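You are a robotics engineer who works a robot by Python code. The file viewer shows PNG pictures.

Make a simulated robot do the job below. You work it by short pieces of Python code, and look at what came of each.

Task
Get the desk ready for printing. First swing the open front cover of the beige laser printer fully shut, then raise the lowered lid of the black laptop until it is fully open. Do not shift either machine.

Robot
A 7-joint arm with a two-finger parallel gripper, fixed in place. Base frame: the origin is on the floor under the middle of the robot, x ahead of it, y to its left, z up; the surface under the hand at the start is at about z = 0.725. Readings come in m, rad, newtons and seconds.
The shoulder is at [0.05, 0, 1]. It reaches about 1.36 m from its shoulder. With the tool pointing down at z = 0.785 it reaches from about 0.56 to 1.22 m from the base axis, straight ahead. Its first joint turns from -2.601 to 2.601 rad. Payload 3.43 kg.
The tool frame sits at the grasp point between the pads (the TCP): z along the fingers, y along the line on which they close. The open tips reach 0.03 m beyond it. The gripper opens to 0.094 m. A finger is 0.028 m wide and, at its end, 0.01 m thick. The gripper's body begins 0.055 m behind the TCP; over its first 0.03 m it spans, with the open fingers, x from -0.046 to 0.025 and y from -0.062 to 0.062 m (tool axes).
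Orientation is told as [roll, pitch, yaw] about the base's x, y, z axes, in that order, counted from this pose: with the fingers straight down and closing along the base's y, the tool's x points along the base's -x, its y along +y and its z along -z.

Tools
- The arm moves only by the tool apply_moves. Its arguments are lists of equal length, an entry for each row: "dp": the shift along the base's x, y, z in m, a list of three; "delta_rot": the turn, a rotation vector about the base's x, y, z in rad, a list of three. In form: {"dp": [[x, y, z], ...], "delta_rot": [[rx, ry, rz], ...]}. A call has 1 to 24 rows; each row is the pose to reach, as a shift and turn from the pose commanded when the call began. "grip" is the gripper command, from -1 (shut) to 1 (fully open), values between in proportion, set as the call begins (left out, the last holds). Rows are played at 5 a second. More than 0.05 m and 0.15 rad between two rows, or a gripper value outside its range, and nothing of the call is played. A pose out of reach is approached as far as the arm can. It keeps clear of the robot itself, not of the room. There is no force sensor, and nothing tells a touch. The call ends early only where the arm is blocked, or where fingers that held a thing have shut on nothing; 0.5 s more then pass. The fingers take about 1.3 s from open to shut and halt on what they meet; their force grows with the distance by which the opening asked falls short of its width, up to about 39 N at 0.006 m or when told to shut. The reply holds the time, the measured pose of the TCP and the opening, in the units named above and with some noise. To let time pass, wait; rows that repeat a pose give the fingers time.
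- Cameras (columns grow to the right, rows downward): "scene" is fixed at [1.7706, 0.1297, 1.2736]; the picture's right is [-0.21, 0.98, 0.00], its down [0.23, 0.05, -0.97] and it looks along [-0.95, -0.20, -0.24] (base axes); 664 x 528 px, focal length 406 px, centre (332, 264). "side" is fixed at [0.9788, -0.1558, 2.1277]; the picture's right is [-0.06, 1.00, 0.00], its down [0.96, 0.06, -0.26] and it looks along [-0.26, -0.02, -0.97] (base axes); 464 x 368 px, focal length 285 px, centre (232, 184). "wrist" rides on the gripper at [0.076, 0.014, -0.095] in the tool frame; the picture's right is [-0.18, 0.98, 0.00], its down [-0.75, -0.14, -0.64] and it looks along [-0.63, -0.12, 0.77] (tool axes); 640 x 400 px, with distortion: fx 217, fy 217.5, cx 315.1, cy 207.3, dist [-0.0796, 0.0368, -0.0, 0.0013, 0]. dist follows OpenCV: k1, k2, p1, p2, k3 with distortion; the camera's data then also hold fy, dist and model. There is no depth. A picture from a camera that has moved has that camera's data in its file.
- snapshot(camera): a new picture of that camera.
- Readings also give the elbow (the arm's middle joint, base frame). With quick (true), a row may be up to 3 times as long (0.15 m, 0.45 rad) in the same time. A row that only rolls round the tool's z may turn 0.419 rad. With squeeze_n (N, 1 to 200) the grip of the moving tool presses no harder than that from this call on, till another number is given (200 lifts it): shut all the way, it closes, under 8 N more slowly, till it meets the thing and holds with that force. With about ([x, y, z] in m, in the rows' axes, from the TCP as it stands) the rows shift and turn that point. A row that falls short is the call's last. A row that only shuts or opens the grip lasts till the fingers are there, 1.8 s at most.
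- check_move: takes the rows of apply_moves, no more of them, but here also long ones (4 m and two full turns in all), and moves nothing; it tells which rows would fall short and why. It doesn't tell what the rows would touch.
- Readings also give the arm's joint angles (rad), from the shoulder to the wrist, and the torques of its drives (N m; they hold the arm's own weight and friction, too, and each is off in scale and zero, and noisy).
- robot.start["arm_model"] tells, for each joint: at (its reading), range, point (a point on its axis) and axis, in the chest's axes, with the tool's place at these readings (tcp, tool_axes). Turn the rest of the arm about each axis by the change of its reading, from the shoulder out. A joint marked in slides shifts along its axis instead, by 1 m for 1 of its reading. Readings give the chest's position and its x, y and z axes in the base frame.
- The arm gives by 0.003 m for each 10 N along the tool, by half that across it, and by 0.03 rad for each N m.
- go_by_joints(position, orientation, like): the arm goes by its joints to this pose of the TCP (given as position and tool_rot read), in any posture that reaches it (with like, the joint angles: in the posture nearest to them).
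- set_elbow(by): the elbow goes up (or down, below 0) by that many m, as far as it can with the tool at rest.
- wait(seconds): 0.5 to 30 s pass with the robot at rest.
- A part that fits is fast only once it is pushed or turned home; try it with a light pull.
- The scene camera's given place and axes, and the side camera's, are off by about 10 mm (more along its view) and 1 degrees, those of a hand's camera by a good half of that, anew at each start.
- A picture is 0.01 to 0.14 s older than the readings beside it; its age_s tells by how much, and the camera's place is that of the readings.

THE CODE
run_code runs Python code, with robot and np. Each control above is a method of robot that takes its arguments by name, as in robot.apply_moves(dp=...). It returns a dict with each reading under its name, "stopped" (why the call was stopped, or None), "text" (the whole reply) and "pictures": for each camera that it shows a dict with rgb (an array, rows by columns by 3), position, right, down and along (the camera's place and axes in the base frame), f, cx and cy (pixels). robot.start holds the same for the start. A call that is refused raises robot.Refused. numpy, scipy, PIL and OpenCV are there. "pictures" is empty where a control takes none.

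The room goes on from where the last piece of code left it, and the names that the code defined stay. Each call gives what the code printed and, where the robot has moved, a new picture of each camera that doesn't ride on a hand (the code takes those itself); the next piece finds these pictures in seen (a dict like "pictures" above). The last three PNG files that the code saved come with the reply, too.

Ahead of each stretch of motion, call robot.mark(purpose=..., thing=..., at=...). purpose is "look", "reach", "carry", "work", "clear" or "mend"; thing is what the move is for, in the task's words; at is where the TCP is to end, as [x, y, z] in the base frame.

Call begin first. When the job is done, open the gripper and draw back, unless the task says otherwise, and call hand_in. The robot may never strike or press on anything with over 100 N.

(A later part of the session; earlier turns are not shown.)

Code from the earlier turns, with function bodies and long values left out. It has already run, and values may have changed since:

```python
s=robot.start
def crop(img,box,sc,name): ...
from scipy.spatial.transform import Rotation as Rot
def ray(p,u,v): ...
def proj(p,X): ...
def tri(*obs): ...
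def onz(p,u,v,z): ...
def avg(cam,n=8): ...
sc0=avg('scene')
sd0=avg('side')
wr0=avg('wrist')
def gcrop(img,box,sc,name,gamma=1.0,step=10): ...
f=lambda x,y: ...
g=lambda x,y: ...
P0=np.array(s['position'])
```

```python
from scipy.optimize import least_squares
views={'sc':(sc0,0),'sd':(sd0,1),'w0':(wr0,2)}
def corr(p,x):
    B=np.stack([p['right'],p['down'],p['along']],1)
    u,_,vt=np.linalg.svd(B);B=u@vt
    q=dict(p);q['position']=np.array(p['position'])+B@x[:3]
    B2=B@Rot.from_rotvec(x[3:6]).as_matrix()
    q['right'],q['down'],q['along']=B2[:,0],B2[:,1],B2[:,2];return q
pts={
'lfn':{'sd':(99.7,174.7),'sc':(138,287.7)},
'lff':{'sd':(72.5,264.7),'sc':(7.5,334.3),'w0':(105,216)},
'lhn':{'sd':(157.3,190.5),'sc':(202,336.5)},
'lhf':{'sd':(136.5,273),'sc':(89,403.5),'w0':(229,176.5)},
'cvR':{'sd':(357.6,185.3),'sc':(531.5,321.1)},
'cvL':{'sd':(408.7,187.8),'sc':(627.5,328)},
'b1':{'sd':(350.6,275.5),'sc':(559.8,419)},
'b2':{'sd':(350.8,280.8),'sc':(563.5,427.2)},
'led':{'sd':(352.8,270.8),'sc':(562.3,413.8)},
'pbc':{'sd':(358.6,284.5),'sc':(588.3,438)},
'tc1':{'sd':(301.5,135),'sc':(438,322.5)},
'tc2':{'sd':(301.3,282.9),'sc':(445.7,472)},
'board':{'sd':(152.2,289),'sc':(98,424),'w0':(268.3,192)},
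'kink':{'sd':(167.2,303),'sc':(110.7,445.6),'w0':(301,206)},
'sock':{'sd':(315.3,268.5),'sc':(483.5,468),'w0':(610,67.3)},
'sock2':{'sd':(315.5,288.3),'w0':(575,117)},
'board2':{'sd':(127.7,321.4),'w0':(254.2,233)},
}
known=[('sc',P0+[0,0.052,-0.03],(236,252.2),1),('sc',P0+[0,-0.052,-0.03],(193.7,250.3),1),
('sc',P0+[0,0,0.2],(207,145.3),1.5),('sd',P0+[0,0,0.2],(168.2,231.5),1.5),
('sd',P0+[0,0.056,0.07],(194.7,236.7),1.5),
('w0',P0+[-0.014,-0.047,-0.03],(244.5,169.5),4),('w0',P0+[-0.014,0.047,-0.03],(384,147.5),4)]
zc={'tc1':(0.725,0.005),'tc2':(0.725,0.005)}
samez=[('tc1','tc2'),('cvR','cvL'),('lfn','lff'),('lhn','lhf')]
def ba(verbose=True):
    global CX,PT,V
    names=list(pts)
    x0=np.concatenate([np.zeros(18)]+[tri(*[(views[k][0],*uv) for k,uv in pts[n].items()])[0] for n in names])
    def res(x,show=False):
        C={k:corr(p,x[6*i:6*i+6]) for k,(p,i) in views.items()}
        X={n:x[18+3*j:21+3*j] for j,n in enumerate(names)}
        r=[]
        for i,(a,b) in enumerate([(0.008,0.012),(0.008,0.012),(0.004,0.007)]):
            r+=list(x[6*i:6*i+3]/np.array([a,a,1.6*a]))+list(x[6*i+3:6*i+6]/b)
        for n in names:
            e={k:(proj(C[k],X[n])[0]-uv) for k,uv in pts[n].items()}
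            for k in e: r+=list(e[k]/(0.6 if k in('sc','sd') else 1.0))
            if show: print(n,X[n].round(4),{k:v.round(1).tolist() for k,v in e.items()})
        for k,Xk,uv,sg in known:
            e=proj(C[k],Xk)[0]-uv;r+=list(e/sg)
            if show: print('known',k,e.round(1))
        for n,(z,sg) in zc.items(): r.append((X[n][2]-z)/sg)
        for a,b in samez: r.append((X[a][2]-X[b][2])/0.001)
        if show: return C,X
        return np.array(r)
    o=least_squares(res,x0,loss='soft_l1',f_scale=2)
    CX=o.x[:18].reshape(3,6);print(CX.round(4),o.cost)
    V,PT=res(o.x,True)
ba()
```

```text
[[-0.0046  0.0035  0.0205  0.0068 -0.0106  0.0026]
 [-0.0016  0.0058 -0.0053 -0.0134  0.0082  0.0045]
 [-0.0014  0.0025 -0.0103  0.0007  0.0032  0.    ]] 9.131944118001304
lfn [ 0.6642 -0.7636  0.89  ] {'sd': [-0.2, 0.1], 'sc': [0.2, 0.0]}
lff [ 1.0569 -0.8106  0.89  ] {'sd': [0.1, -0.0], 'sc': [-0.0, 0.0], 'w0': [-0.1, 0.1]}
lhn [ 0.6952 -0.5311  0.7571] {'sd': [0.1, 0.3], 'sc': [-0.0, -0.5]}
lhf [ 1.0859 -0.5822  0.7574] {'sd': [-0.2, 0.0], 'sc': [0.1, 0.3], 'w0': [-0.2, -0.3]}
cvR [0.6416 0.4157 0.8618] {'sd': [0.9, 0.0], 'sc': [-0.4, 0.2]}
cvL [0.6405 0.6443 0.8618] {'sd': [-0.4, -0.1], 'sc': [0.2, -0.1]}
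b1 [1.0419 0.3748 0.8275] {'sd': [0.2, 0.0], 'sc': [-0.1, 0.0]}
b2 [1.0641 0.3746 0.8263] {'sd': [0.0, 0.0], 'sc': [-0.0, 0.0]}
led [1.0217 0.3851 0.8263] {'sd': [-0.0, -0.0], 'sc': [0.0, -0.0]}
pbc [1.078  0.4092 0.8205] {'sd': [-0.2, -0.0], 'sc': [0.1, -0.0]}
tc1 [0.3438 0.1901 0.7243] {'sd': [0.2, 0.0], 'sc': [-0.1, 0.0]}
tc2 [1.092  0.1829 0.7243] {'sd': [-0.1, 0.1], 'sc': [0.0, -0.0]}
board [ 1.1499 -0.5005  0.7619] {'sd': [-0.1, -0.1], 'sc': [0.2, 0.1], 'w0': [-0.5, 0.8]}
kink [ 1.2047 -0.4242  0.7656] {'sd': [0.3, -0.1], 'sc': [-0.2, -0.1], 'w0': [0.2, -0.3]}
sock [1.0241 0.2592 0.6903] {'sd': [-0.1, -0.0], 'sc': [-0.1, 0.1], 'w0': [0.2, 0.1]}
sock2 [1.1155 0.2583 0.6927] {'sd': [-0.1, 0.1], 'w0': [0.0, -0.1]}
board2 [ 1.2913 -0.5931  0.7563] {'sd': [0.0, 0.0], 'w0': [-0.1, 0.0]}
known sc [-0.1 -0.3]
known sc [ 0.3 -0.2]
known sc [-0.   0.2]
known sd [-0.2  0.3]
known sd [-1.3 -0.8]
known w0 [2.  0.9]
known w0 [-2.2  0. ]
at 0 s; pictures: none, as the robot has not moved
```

```python
def onpl(p,u,v,n,d0):
    o,d=ray(p,u,v);n=np.array(n,float);return (o+d*(d0-o@n)/(d@n)).round(4)
h=lambda x,y:(322+x/9-.5,175+y/9-.5)
sd=V['sd'];sc=V['sc']
print('cover left edge')
for xy in [(782,121),(698,187),(680,320),(674,398),(668,402),(668,450)]:
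    print(xy,onpl(sd,*h(*xy),[0,1,0],0.646))
print('cover right edge')
for xy in [(330,97),(290,162),(262,295),(268,376)]:
    print(xy,onpl(sd,*h(*xy),[0,1,0],0.414))
print('cheek left inner')
for xy in [(668,402),(720,408),(780,440),(812,490),(828,570),(820,660),(805,915)]:
    print(xy,onpl(sd,*h(*xy),[0,1,0],0.648))
print('cheek right inner')
for xy in [(268,376),(305,400),(340,455),(353,520),(347,630),(335,885)]:
    print(xy,onpl(sd,*h(*xy),[0,1,0],0.412))
print('top plate front corner',tri((sd,*h(347,632)),(sc,561.5,373.3)))
print('top plate rear corner',tri((sd,*h(336,885)),(sc,580,419.5)))
print('crease',tri((sd,*h(290,162)),(sc,530.5,350.3)))
print('cheek from scene')
for uv in [(549,353.5),(555.5,360),(558,366),(561,374),(570,399),(580,420),(588,437)]:
    print(uv,onpl(sc,*uv,[0,1,0],0.411))
print('desk edge',onz(sd,330,179,0.65),onz(sc,500,374,0.65),onz(sd,330,179,0.62),onz(sc,500,374,0.62))
print('paper',tri((sd,*f(447,865)),(sc,*g(738,210))))
```

```text
cover left edge
(782, 121) [0.6407 0.646  0.8592]
(698, 187) [0.659  0.646  0.7816]
(680, 320) [0.727 0.646 0.754]
(674, 398) [0.7678 0.646  0.742 ]
(668, 402) [0.7693 0.646  0.7359]
(668, 450) [0.795 0.646 0.732]
cover right edge
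(330, 97) [0.6415 0.414  0.8621]
(290, 162) [0.6642 0.414  0.8108]
(262, 295) [0.728  0.414  0.7672]
(268, 376) [0.7721 0.414  0.7698]
cheek left inner
(668, 402) [0.7687 0.648  0.7325]
(720, 408) [0.7778 0.648  0.7798]
(780, 440) [0.8    0.648  0.8286]
(812, 490) [0.8272 0.648  0.8505]
(828, 570) [0.8667 0.648  0.8567]
(820, 660) [0.9095 0.648  0.8434]
(805, 915) [1.0314 0.648  0.8117]
cheek right inner
(268, 376) [0.7728 0.412  0.7746]
(305, 400) [0.7911 0.412  0.8184]
(340, 455) [0.823  0.412  0.8552]
(353, 520) [0.8558 0.412  0.8656]
(347, 630) [0.908  0.412  0.8523]
(335, 885) [1.029  0.412  0.8236]
top plate front corner (array([0.9089, 0.4132, 0.8505]), [0.0004, 0.0004])
top plate rear corner (array([1.0289, 0.4124, 0.8233]), [0.0002, 0.0002])
crease (array([0.6584, 0.421 , 0.7869]), [0.0031, 0.0031])
cheek from scene
(549, 353.5) [0.8276 0.411  0.856 ]
(555.5, 360) [0.8729 0.411  0.8624]
(558, 366) [0.8919 0.411  0.8581]
(561, 374) [0.9143 0.411  0.8516]
(570, 399) [0.9763 0.411  0.8322]
(580, 420) [1.0321 0.411  0.8242]
(588, 437) [1.0719 0.411  0.8183]
desk edge [0.5573 0.3593 0.65  ] [0.5441 0.3717 0.65  ] [0.5486 0.3697 0.62  ] [0.4852 0.384  0.62  ]
paper (array([1.1265, 0.4165, 1.0166]), [0.0017, 0.0017])
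at 0 s; pictures: none, as the robot has not moved
```

```python
from scipy.spatial.transform import Slerp
R0=Rot.from_matrix(np.diag([-1.,1,-1]))
cmdP=np.array([0.9290,-0.3354,1.1107]);cmdR=Rot.identity()   # cmdR: turn from the straight-down pose
def rows(poses):
    dp=[(np.array(p)-cmdP).tolist() for p,r in poses]
    dr=[(r*cmdR.inv()).as_rotvec().tolist() for p,r in poses]
    return dp,dr
def steps(poses):
    pp=[(cmdP,cmdR)]+list(poses)
    return max(np.linalg.norm(np.array(b[0])-a[0]) for a,b in zip(pp,pp[1:])),max((b[1]*a[1].inv()).magnitude() for a,b in zip(pp,pp[1:]))
log=[]
def play(poses,**kw):
    global cmdP,cmdR,last
    dp,dr=rows(poses)
    last=robot.apply_moves(dp=dp,delta_rot=dr,**kw)
    cmdP=np.array(poses[-1][0],float);cmdR=poses[-1][1]
    log.append({k:v for k,v in last.items() if k!='pictures'})
    print('stopped',last['stopped'],'t',last['time_s'],'pos',last['position'],'cmd',cmdP.round(4),'rot',last['tool_rot'],cmdR.as_euler('xyz').round(3),'open',last['opening'])
    print(' q',last['joint angles'],'tau',last['joint torques'])
    return last
def check(poses):
    dp,dr=rows(poses);r=robot.check_move(dp=dp,delta_rot=dr);print(r['text'],steps(poses));return r
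def ease(n,a=0.2):
    t=np.arange(1,n+1)/n
    v=1/(1-a)
    return np.where(t<a,v*t*t/(2*a),np.where(t>1-a,1-v*(1-t)**2/(2*a),v*(t-a/2)))
def bez(ctrl,R1,n,a=0.2):
    C=np.array([cmdP]+[np.array(c,float) for c in ctrl])
    def B(t):
        Q=C.copy()
        while len(Q)>1: Q=Q[:-1]*(1-t)+Q[1:]*t
        return Q[0]
    T=np.linspace(0,1,200);X=np.array([B(t) for t in T]);L=np.r_[0,np.cumsum(np.linalg.norm(np.diff(X,axis=0),axis=1))]
    sl=Slerp([0,1],Rot.concatenate([cmdR,R1]))
    return [(B(np.interp(e*L[-1],L,T)),sl(min(1,e))) for e in ease(n,a)]
tilt=lambda d:Rot.from_euler('y',-d,degrees=True)
ps=bez([[0.72,-0.02,1.07],[0.61,0.26,0.98]],tilt(28),19)
r=check(ps)
robot.mark(purpose='reach',thing='front cover of the beige laser printer',at=[0.57,0.53,0.86])
play(ps,grip=-1)
w1=avg('wrist',4);sc1=avg('scene',4);sd1=avg('side',4);P1=cmdP.copy();R1_=cmdR
gcrop(w1['rgb'],(0,0,640,400),2,'a.png',0.9,40)
```

```text
every row is in reach (np.float64(0.04540645667377369), 0.03215080201042191)
stopped None t 4.2 pos [0.609, 0.2607, 0.9793] cmd [0.61 0.26 0.98] rot [-0.003, -0.491, -0.003] [ 0.    -0.489  0.   ] open 0.0
 q [-0.511, 1.855, 0.049, 0.007, -0.239, -1.424, 0.499] tau [1.33, 14.67, 13.83, 5.55, 0.03, 0.51, 0.16]
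at 4 s; pictures: scene, side, a.png
```

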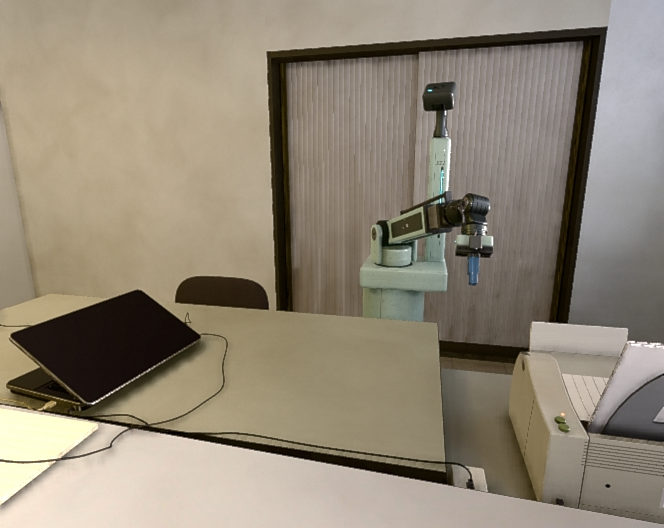

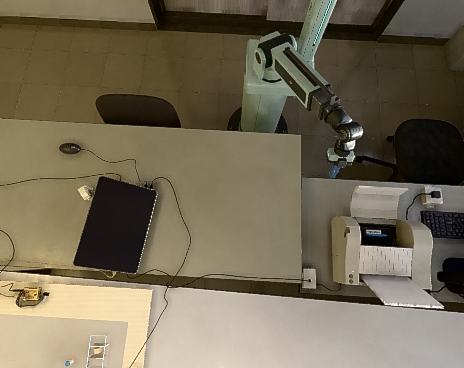

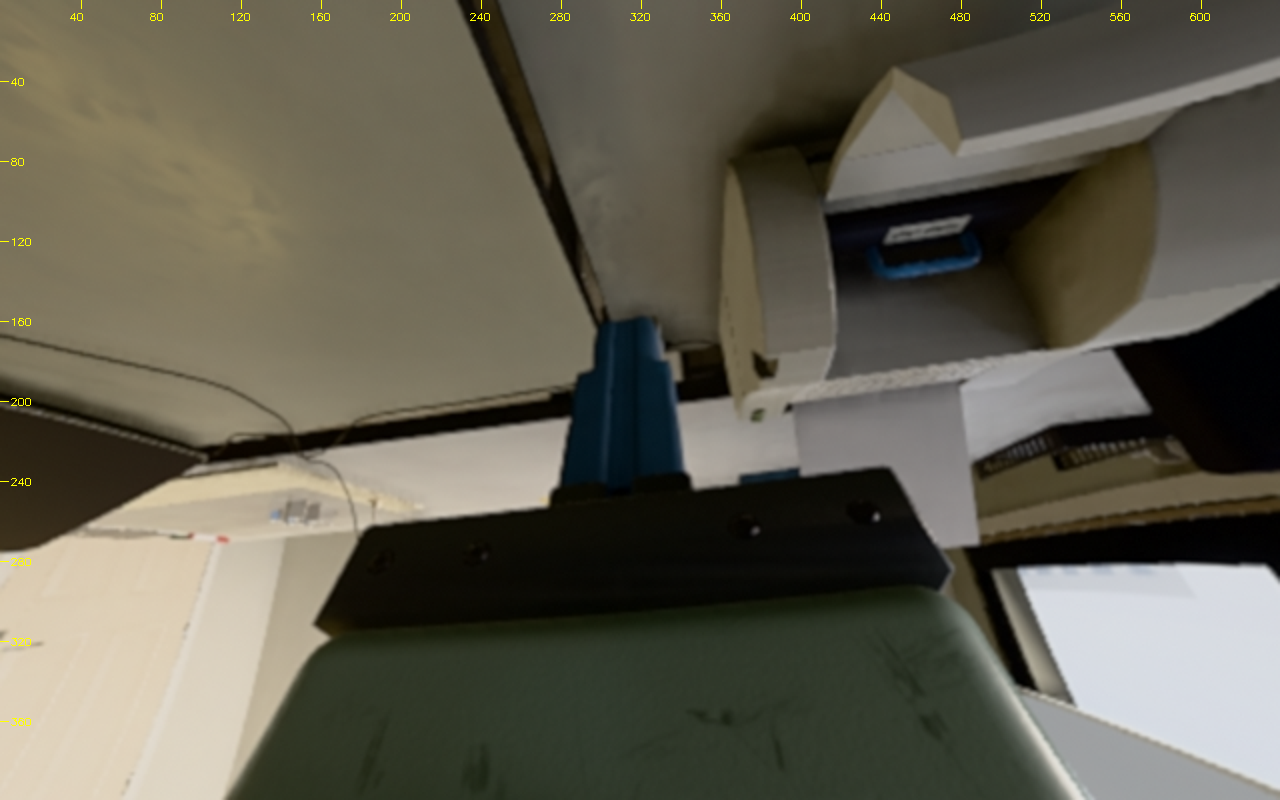

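```python
gcrop(w1['rgb'],(350,10,600,220),5.5,'a.png',0.7,20)
gcrop(sc1['rgb'],(440,185,510,295),9,'b.png',0.7,10)
gcrop(sd1['rgb'],(310,110,380,190),12,'c.png',0.7,10)
Rt=(R1_*R0).as_matrix()
for X in [P1+Rt@[0,0,0.03],P1+Rt@[0,0,-0.2]]:
    print(proj(V['sc'],X),proj(V['sd'],X))
W1=corr(w1,CX[2])
print(proj(W1,[PT['cvR'],PT['b1'],PT['lhf'],[0.9089,0.4132,0.8505],[1.1265,0.4165,1.0166]]))
```

```text
[[471.77932987 283.17791879]] [[331.3590655  174.37316683]]
[[472.99884066 205.07883347]] [[349.3158473  131.23709461]]
[[480.52045077  70.31833368]
 [379.66149259 205.48712389]
 [104.80503987 229.54048713]
 [407.81343401 189.1655105 ]
 [405.04472307 279.41179475]]
at 4 s; pictures: a.png, b.png, c.png
```

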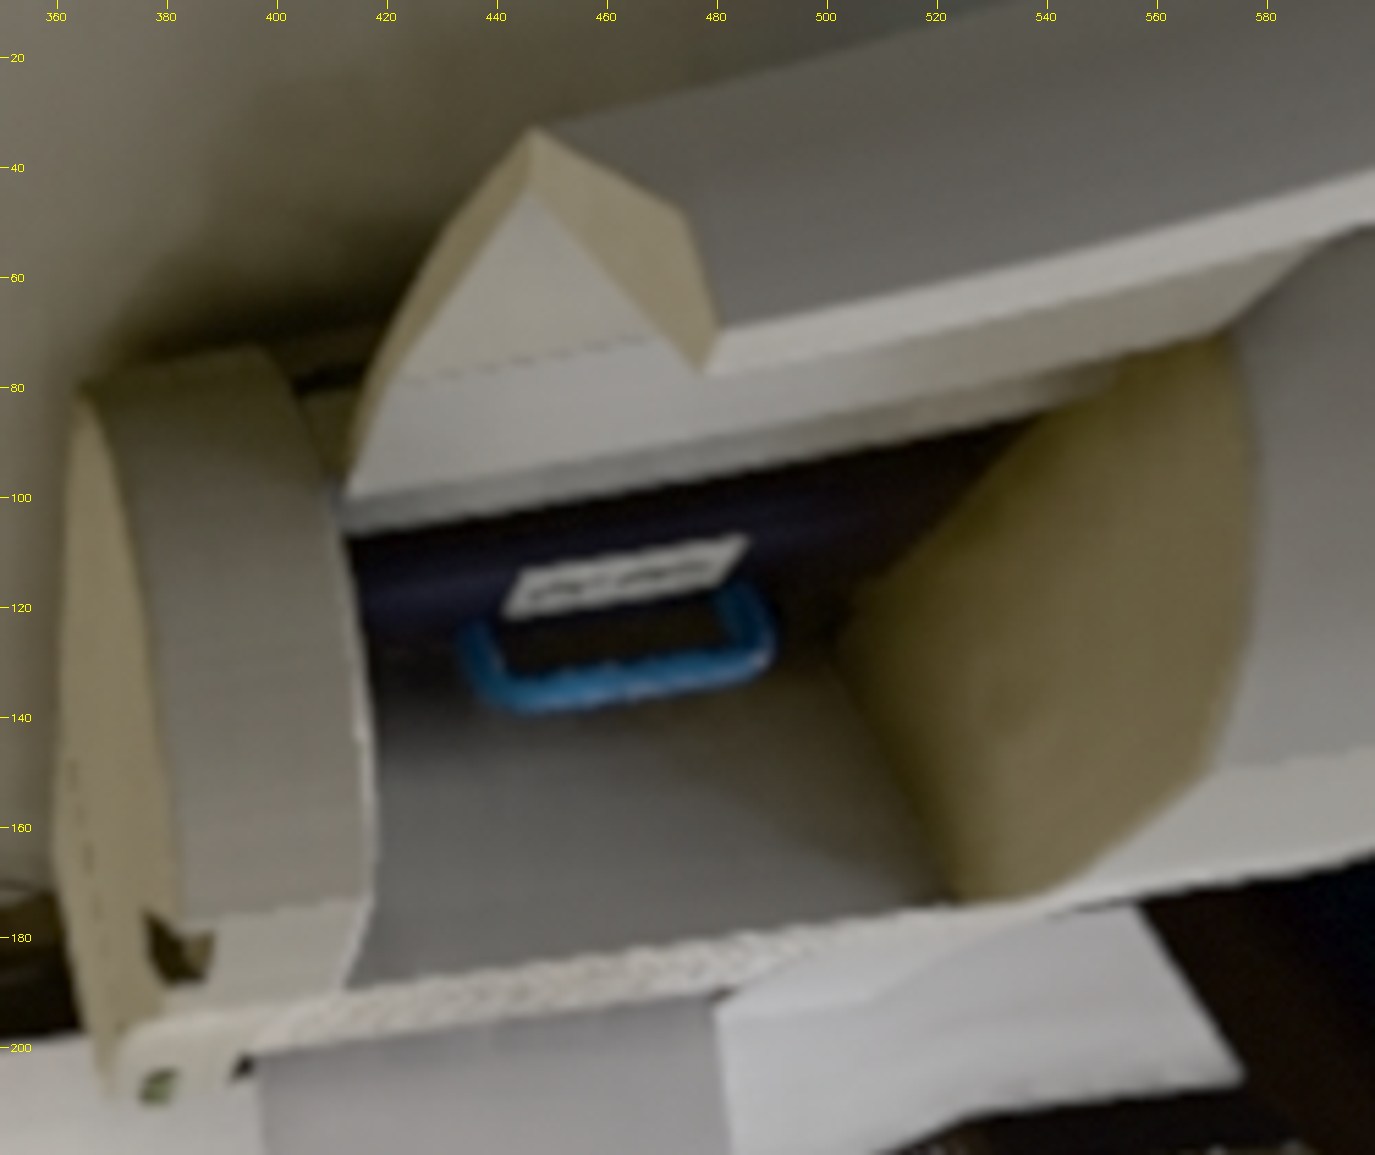

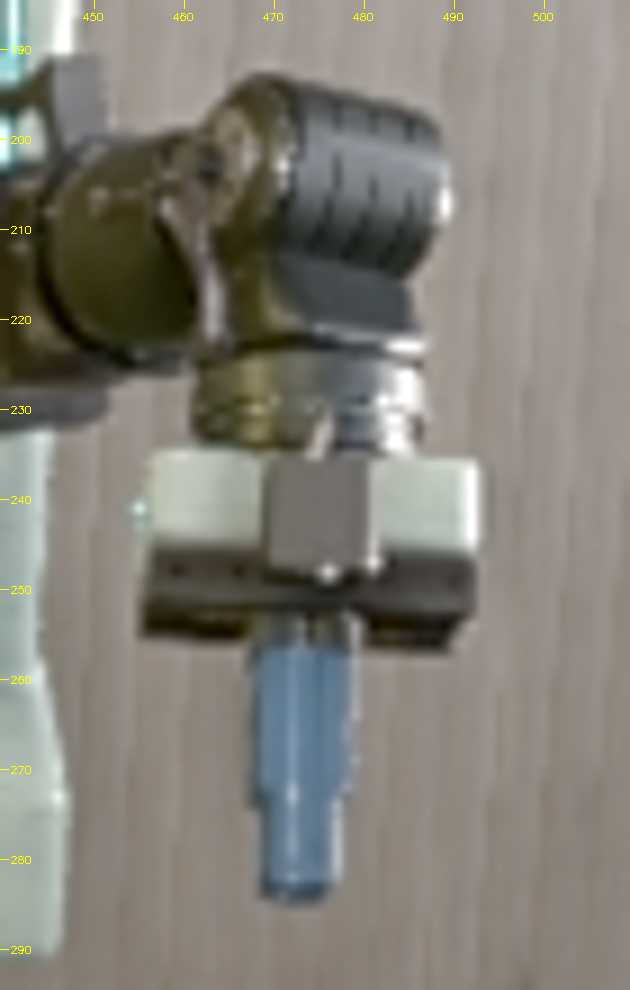

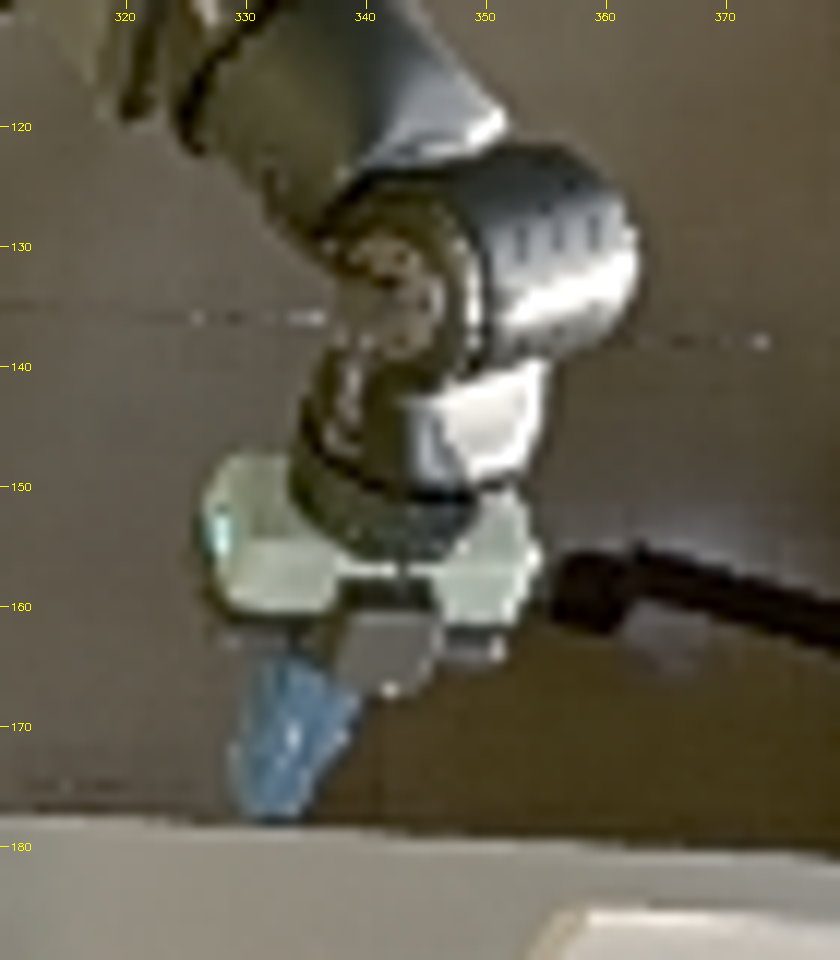

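```python
views['w1']=(w1,2)
pts['cvR']['w1']=(479.5,72)
pts['b1']['w1']=(379,206)
pts['lhf']['w1']=(103.5,228.5)
pts['tpl']={'sd':h(347,632),'sc':(561.5,373.3)}
known+= [('sc',P1+Rt@[0,0,0.03],(472.8,283.6),0.8),('sd',P1+Rt@[-0.013,0,0.03],(332.5,177.3),1.0),('sc',P1+Rt@[0,0,-0.2],(474,205),1.5),('sd',P1+Rt@[0,0,-0.2],(349.3,131.5),1.2)]
ba()
k=lambda x,y:(350+x/5.5-.5,10+y/5.5-.5)
W1=V['w1'];yR=PT['cvR'][1]
outer=[onpl(W1,*k(*xy),[0,1,0],yR) for xy in [(720,330),(684,210),(535,127),(455,215),(405,305),(355,420)]]
inner=[onpl(W1,*k(*xy),[0,1,0],yR) for xy in [(705,377),(533,190),(400,380),(348,497)]]
cheek=[onpl(W1,*k(*xy),[0,1,0],yR-0.003) for xy in [(258,345),(300,405),(330,490),(350,580),(366,730),(375,830),(370,897),(345,985)]]
for n,a in (('outer',outer),('inner',inner),('cheek',cheek)): print(n);print(np.array(a)[:,[0,2]])
```

```text
[[-0.003   0.0028  0.0231  0.0066 -0.0132  0.0009]
 [-0.0012  0.0066 -0.0042 -0.0123  0.0074  0.0019]
 [-0.002   0.002  -0.0101  0.0004  0.0059 -0.0027]] 10.086040266087597
lfn [ 0.6653 -0.7641  0.8898] {'sd': [-0.2, 0.1], 'sc': [0.2, -0.0]}
lff [ 1.058  -0.8094  0.8899] {'sd': [0.2, -0.0], 'sc': [-0.1, -0.0], 'w0': [-0.1, -0.1]}
lhn [ 0.6953 -0.5318  0.7569] {'sd': [0.1, 0.3], 'sc': [-0.0, -0.4]}
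lhf [ 1.0857 -0.5817  0.7572] {'sd': [-0.2, -0.0], 'sc': [0.1, 0.3], 'w0': [-0.4, -0.6], 'w1': [0.3, 0.5]}
cvR [0.6405 0.4134 0.8634] {'sd': [0.9, 0.2], 'sc': [-0.4, 0.1], 'w1': [-0.1, -0.1]}
cvL [0.6382 0.6416 0.8633] {'sd': [-0.4, -0.0], 'sc': [0.2, -0.1]}
b1 [1.0396 0.3738 0.8288] {'sd': [0.1, 0.1], 'sc': [-0.1, 0.0], 'w1': [0.1, -0.1]}
b2 [1.0615 0.3737 0.8273] {'sd': [0.0, 0.0], 'sc': [-0.0, 0.0]}
led [1.0192 0.3841 0.8274] {'sd': [-0.1, -0.0], 'sc': [0.0, -0.0]}
pbc [1.0753 0.4084 0.8216] {'sd': [-0.2, -0.0], 'sc': [0.1, -0.0]}
tc1 [0.3423 0.1878 0.7251] {'sd': [0.2, -0.0], 'sc': [-0.1, 0.0]}
tc2 [1.0896 0.1826 0.725 ] {'sd': [-0.1, 0.0], 'sc': [0.0, -0.0]}
board [ 1.1498 -0.4995  0.7622] {'sd': [-0.1, -0.1], 'sc': [0.2, 0.1], 'w0': [-0.5, 0.8]}
kink [ 1.2043 -0.4231  0.766 ] {'sd': [0.3, -0.1], 'sc': [-0.2, -0.1], 'w0': [0.2, -0.3]}
sock [1.0216 0.2587 0.6911] {'sd': [-0.2, -0.1], 'sc': [-0.1, 0.1], 'w0': [0.3, 0.2]}
sock2 [1.1128 0.2582 0.6933] {'sd': [-0.0, 0.1], 'w0': [0.0, -0.1]}
board2 [ 1.2911 -0.5913  0.7571] {'sd': [0.1, 0.0], 'w0': [-0.1, 0.0]}
tpl [0.9065 0.4121 0.8517] {'sd': [0.1, 0.0], 'sc': [-0.1, 0.0]}
known sc [ 0.  -0.3]
known sc [ 0.4 -0.2]
known sc [ 0.1 -0. ]
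known sd [-0.3  0.2]
known sd [-1.4 -0.7]
known w0 [2.1 1.3]
known w0 [-1.8  0.8]
known sc [-0.2  0. ]
known sd [-0.3 -0.4]
known sc [-0.   0.3]
known sd [0.4 0.1]
outer
[[0.6386 0.8629]
 [0.6339 0.8403]
 [0.6508 0.7861]
 [0.679  0.7665]
 [0.7071 0.7562]
 [0.7475 0.7474]]
inner
[[0.6448 0.8655]
 [0.6577 0.7939]
 [0.7209 0.7657]
 [0.7662 0.757 ]]
cheek
[[0.7804 0.6691]
 [0.7679 0.7145]
 [0.7687 0.7505]
 [0.7759 0.7793]
 [0.7977 0.8173]
 [0.8132 0.8425]
 [0.8317 0.8551]
 [0.8736 0.8652]]
at 4 s; pictures: none, as the robot has not moved
```

```python
H=np.array([0.770,0.528,0.745])
B_=np.array([0.6508,0.528,0.7861]);A_=np.array([0.6339,0.528,0.8403])
t_=(A_-B_)/np.linalg.norm(A_-B_);n_=np.array([t_[2],0,-t_[0]]);C_=B_+0.034*t_
def cover_pose(phi,gap=0.0):
    Rr=Rot.from_euler('y',phi,degrees=True)
    tl=np.interp(phi,[0,100],[58,20])
    R=tilt(tl);z=(R*R0).as_matrix()[:,2]
    n=Rr.apply(n_);c=H+Rr.apply(C_-H)
    sn=np.linalg.norm(np.cross(z,n))
    return c-n*(0.014*sn+gap)-0.03*z,R
pre,Rp=cover_pose(0,0.018);print(pre,cover_pose(100)[0])
ps=bez([[0.54,0.42,0.91],[0.52,0.528,0.81],pre],Rp,13)
r=check(ps)
print(np.array([p+(R*R0).apply([0,0,0.03]) for p,R in ps]).round(3))
robot.mark(purpose='reach',thing='front cover of the beige laser printer',at=pre.tolist())
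play(ps)
w2=avg('wrist',3)
gcrop(w2['rgb'],(0,0,640,400),2,'a.png',0.8,40)
if last['stopped'] is None:
    ps=[cover_pose(0,0.012),cover_pose(0,0.003)]+[cover_pose(a) for a in [2.5,6.5,11.5,17.5,24,31,38,45,52,59,66,72,78,83,87,90]]
    print(steps(ps))
    robot.mark(purpose='work',thing='front cover of the beige laser printer',at=cover_pose(100)[0].tolist())
    play(ps)
    w3=avg('wrist',3);sd3=avg('side',4);sc3=avg('scene',4)
    gcrop(w3['rgb'],(0,0,640,400),2,'a.png',0.8,40)
    gcrop(sd3['rgb'],(322,155,442,295),7,'b.png',1)
    gcrop(sc3['rgb'],(495,260,664,440),6,'c.png',1)
```

```text
[0.58791819 0.528      0.82593785] [0.85424542 0.528      0.8908222 ]
every row is in reach (np.float64(0.033042757490591906), 0.05034603611522117)
[[0.622 0.265 0.951]
 [0.616 0.282 0.944]
 [0.606 0.308 0.932]
 [0.597 0.335 0.919]
 [0.588 0.363 0.904]
 [0.581 0.39  0.889]
 [0.575 0.418 0.873]
 [0.57  0.445 0.856]
 [0.569 0.472 0.839]
 [0.573 0.499 0.822]
 [0.589 0.522 0.809]
 [0.607 0.528 0.809]
 [0.613 0.528 0.81 ]]
stopped None t 7.3 pos [0.5863, 0.5295, 0.8258] cmd [0.5879 0.528  0.8259] rot [0.008, -1.012, -0.01] [ 0.    -1.012  0.   ] open 0.0
 q [-0.963, 1.464, 0.093, 0.056, -0.972, -1.004, 1.325] tau [0.91, 17.32, -5.23, -2.8, -0.66, 0.39, 0.13]
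(np.float64(0.020792904454200626), 0.046425758103049324)
stopped None t 11.3 pos [0.8316, 0.5284, 0.9032] cmd [0.831  0.528  0.9033] rot [0.0, -0.416, 0.0] [ 0.    -0.415  0.   ] open 0.0
 q [-0.646, 1.669, 0.208, 0.175, -0.253, -1.337, 0.663] tau [0.84, 22.49, 3.5, 1.02, -0.12, 0.29, 0.14]
at 11 s; pictures: scene, side, a.png, b.png, c.png
```

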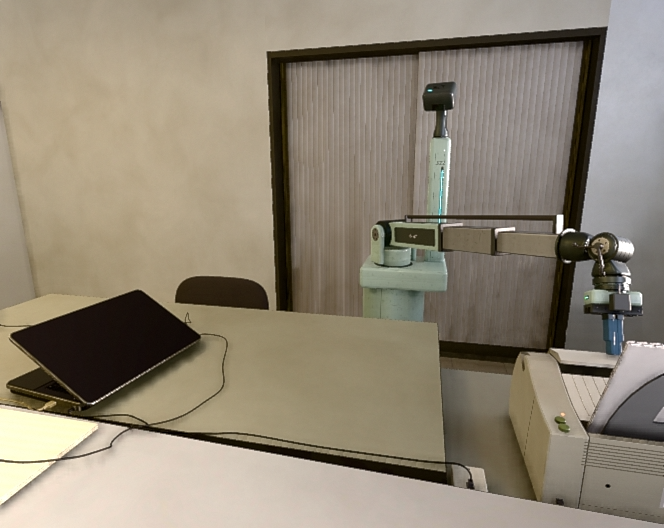

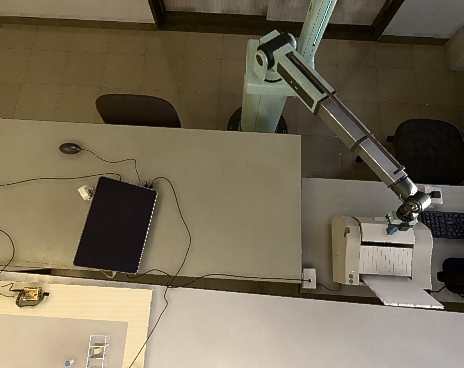

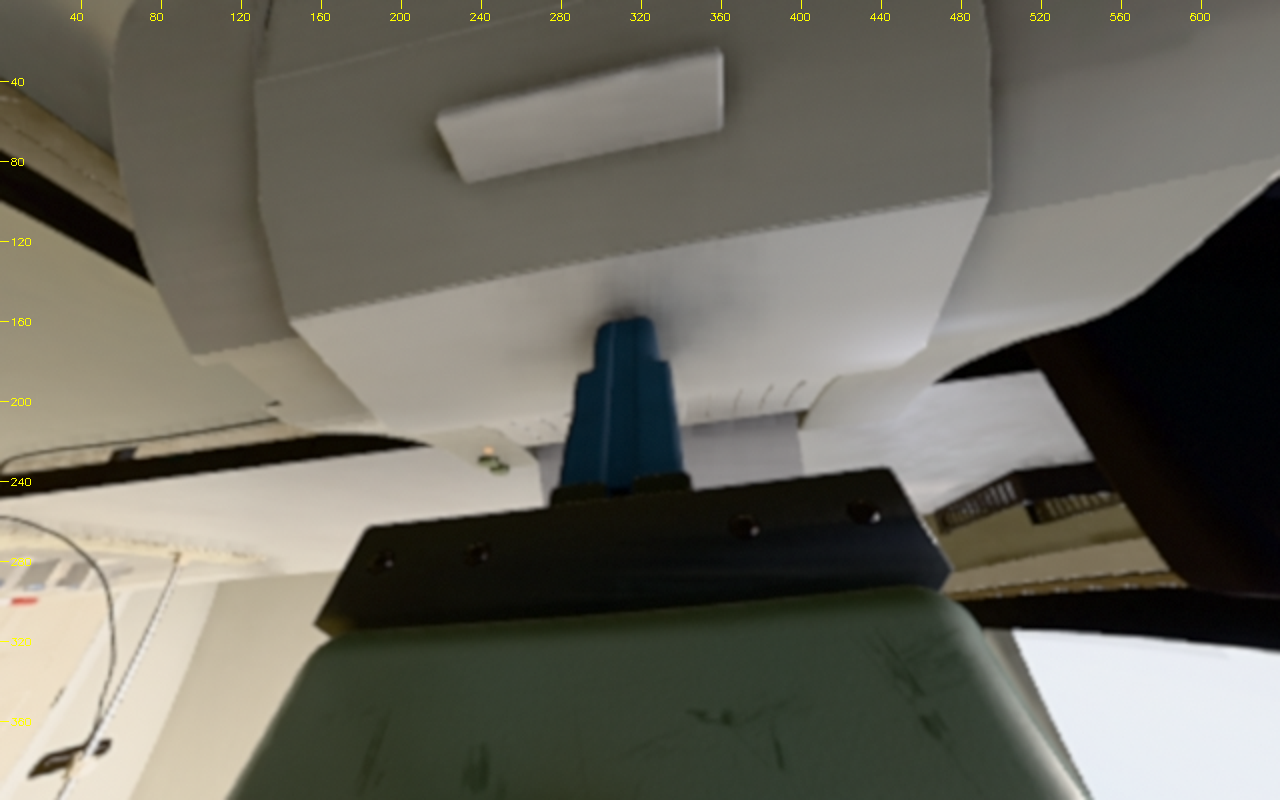

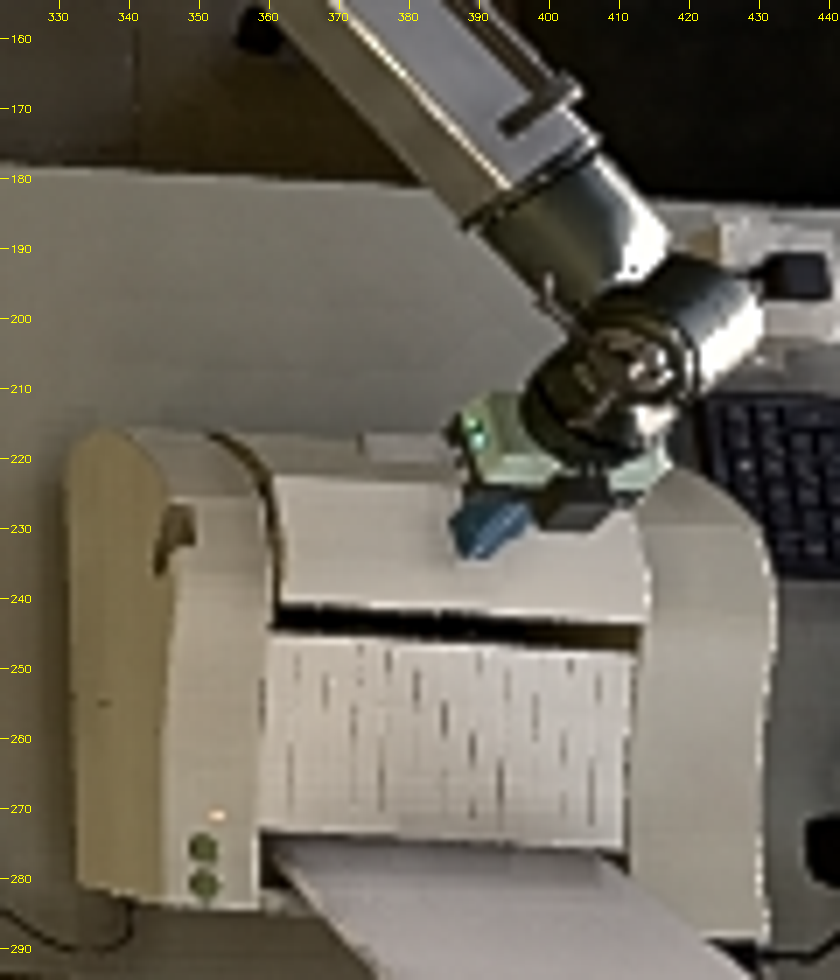

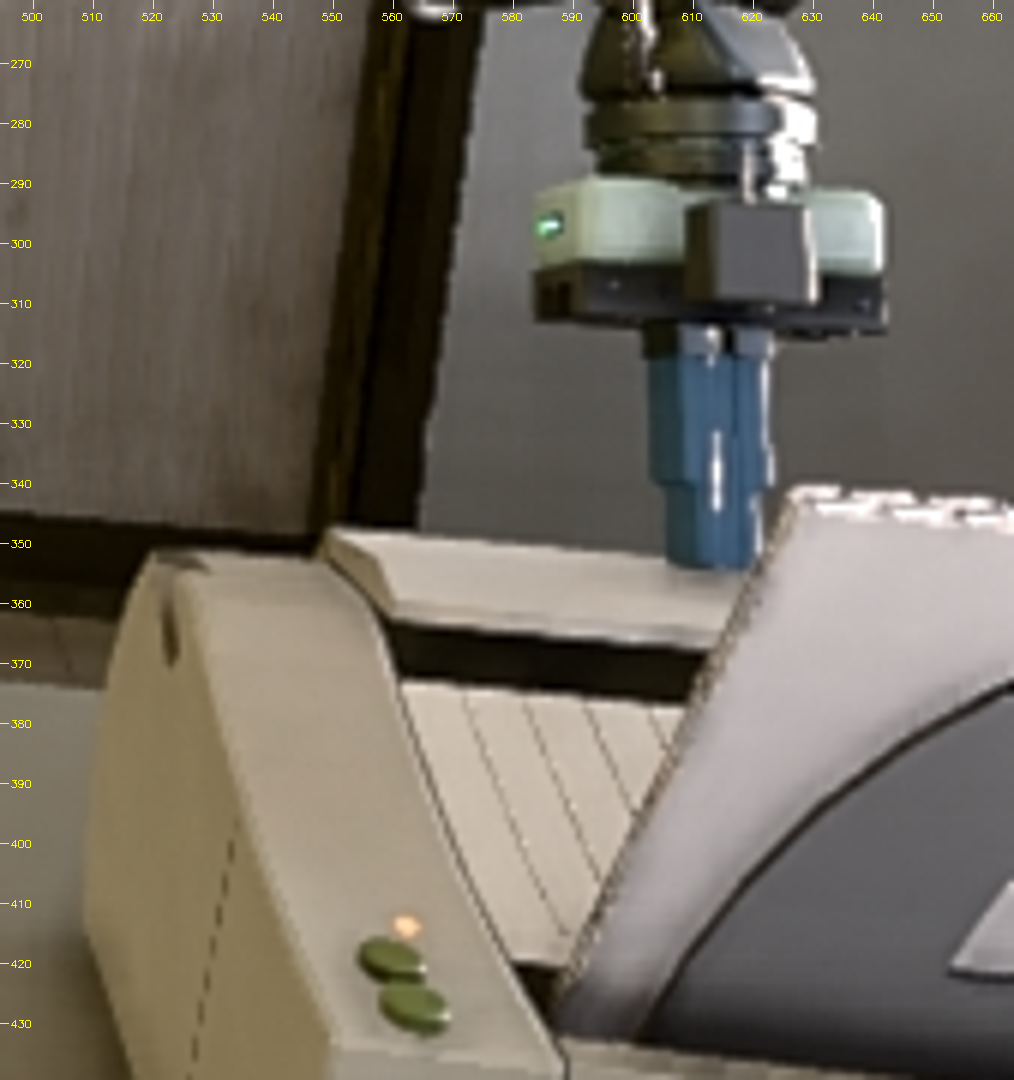

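```python
W3=corr(w3,CX[2])
print('cover crease',onpl(W3,145,159,[0,1,0],0.4134),onpl(W3,494,95,[0,1,0],0.643))
print('cheek crease',onpl(W3,148,168,[0,1,0],0.411),onpl(W3,492,107,[0,1,0],0.646))
print('tip',tri((V['sd'],361.5,240.5),(V['sc'],560,363)))
print('A',onpl(W3,191,214,[0,1,0],0.4134),onpl(W3,463,173,[0,1,0],0.643))
for a in (90,92,94,96,98,100):
    Rr=Rot.from_euler('y',a,degrees=True)
    print(a,[(H+Rr.apply(np.array([p[0],0.528,p[2]])-H))[[0,2]].round(4) for p in outer[:3]], cover_pose(a)[0].round(4))
Rt=(cmdR*R0).as_matrix();print(cmdP+Rt@[0.014,0,0.03],cmdP+Rt@[-0.014,0,0.03])
gcrop(w3['rgb'],(80,70,520,250),3.5,'a.png',1.2,20)
gcrop(w2['rgb'],(0,0,640,400),2,'b.png',0.8,40)
```

```text
cover crease [0.8079 0.4134 0.8625] [0.8132 0.643  0.8568]
cheek crease [0.8139 0.411  0.8654] [0.8215 0.646  0.8578]
tip (array([0.8889, 0.4126, 0.866 ]), [0.0002, 0.0002])
A [0.8618 0.4134 0.8806] [0.8705 0.643  0.8743]
90 [array([0.8879, 0.8764]), array([0.8653, 0.8811]), array([0.8111, 0.8642])] [0.831  0.528  0.9033]
92 [array([0.8924, 0.8722]), array([0.87  , 0.8777]), array([0.8152, 0.8627])] [0.8358 0.528  0.9011]
94 [array([0.8968, 0.8679]), array([0.8746, 0.8741]), array([0.8193, 0.861 ])] [0.8405 0.528  0.8988]
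96 [array([0.901 , 0.8634]), array([0.879 , 0.8704]), array([0.8233, 0.8593])] [0.8452 0.528  0.8963]
98 [array([0.905 , 0.8587]), array([0.8833, 0.8665]), array([0.8273, 0.8573])] [0.8498 0.528  0.8936]
100 [array([0.9089, 0.8539]), array([0.8875, 0.8625]), array([0.8312, 0.8553])] [0.8542 0.528  0.8908]
[0.8302788  0.528      0.87018011] [0.85589767 0.528      0.88147937]
at 11 s; pictures: a.png, b.png
```

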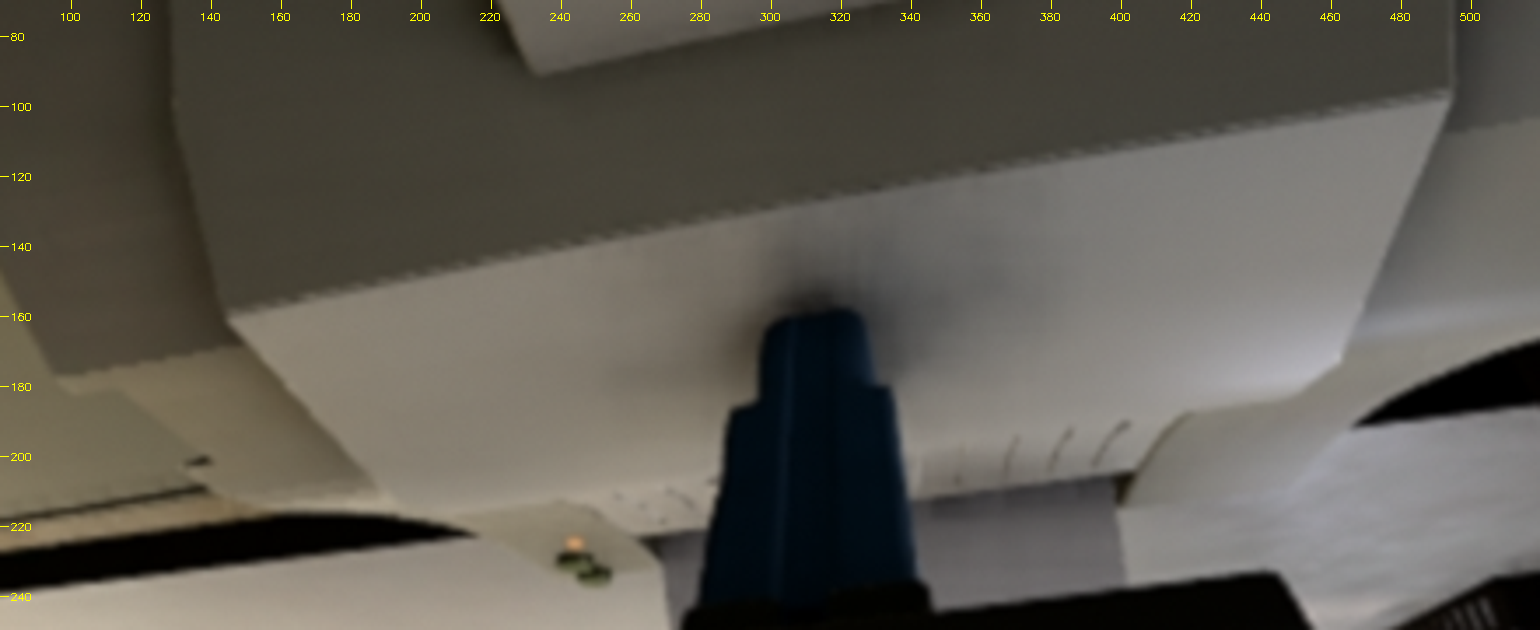

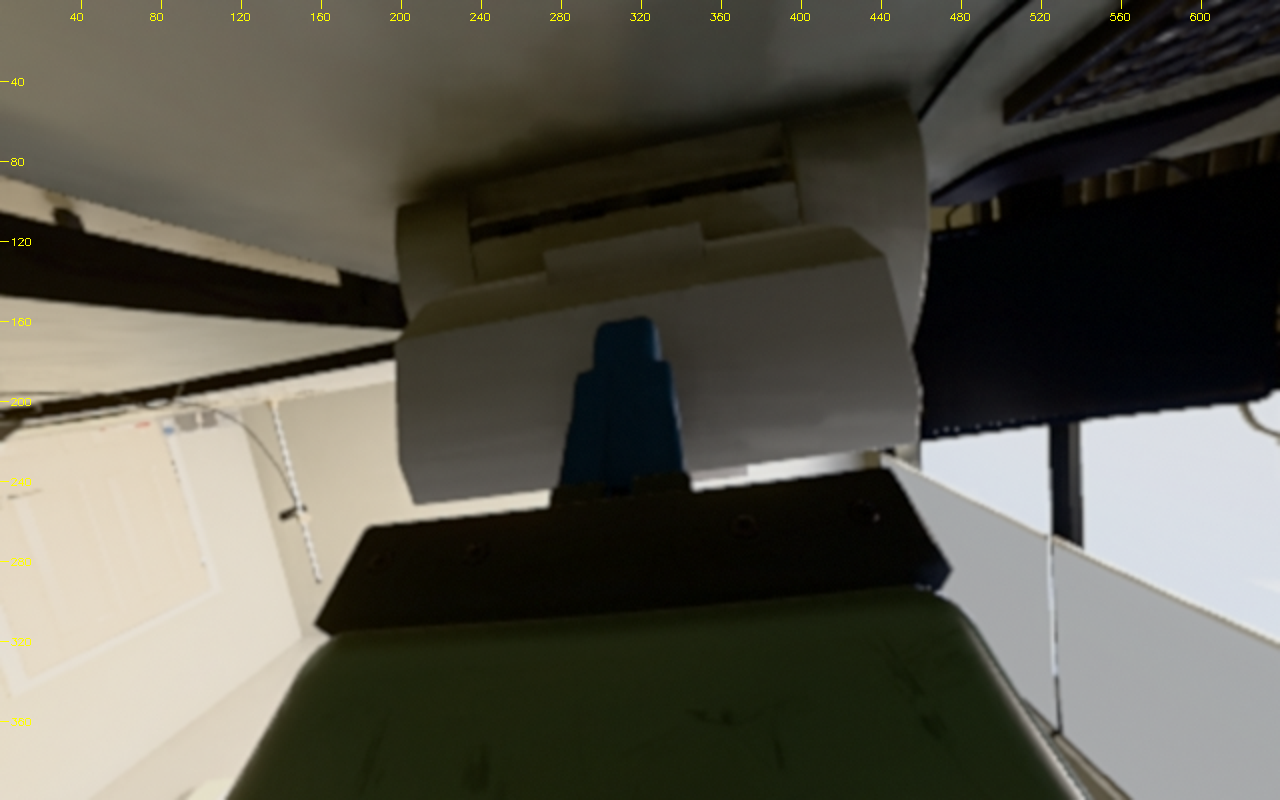

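```python
robot.mark(purpose='work',thing='front cover of the beige laser printer',at=cover_pose(99)[0].tolist())
play([cover_pose(a) for a in [92,94.5,97,98.5,99]])
w4=avg('wrist',3);sd4=avg('side',4);sc4=avg('scene',4)
gcrop(w4['rgb'],(0,0,640,400),2,'a.png',0.9,40)
gcrop(sd4['rgb'],(322,185,442,295),8,'b.png',1)
gcrop(sc4['rgb'],(495,300,664,440),6,'c.png',1)
```

```text
stopped None t 12.5 pos [0.8513, 0.5283, 0.8931] cmd [0.852  0.528  0.8922] rot [0.003, -0.356, 0.0] [ 0.    -0.356  0.   ] open 0.0
 q [-0.625, 1.66, 0.22, 0.187, -0.206, -1.37, 0.637] tau [1.01, 22.02, 6.34, 2.84, -0.15, 0.59, 0.17]
at 13 s; pictures: scene, side, a.png, b.png, c.png
```

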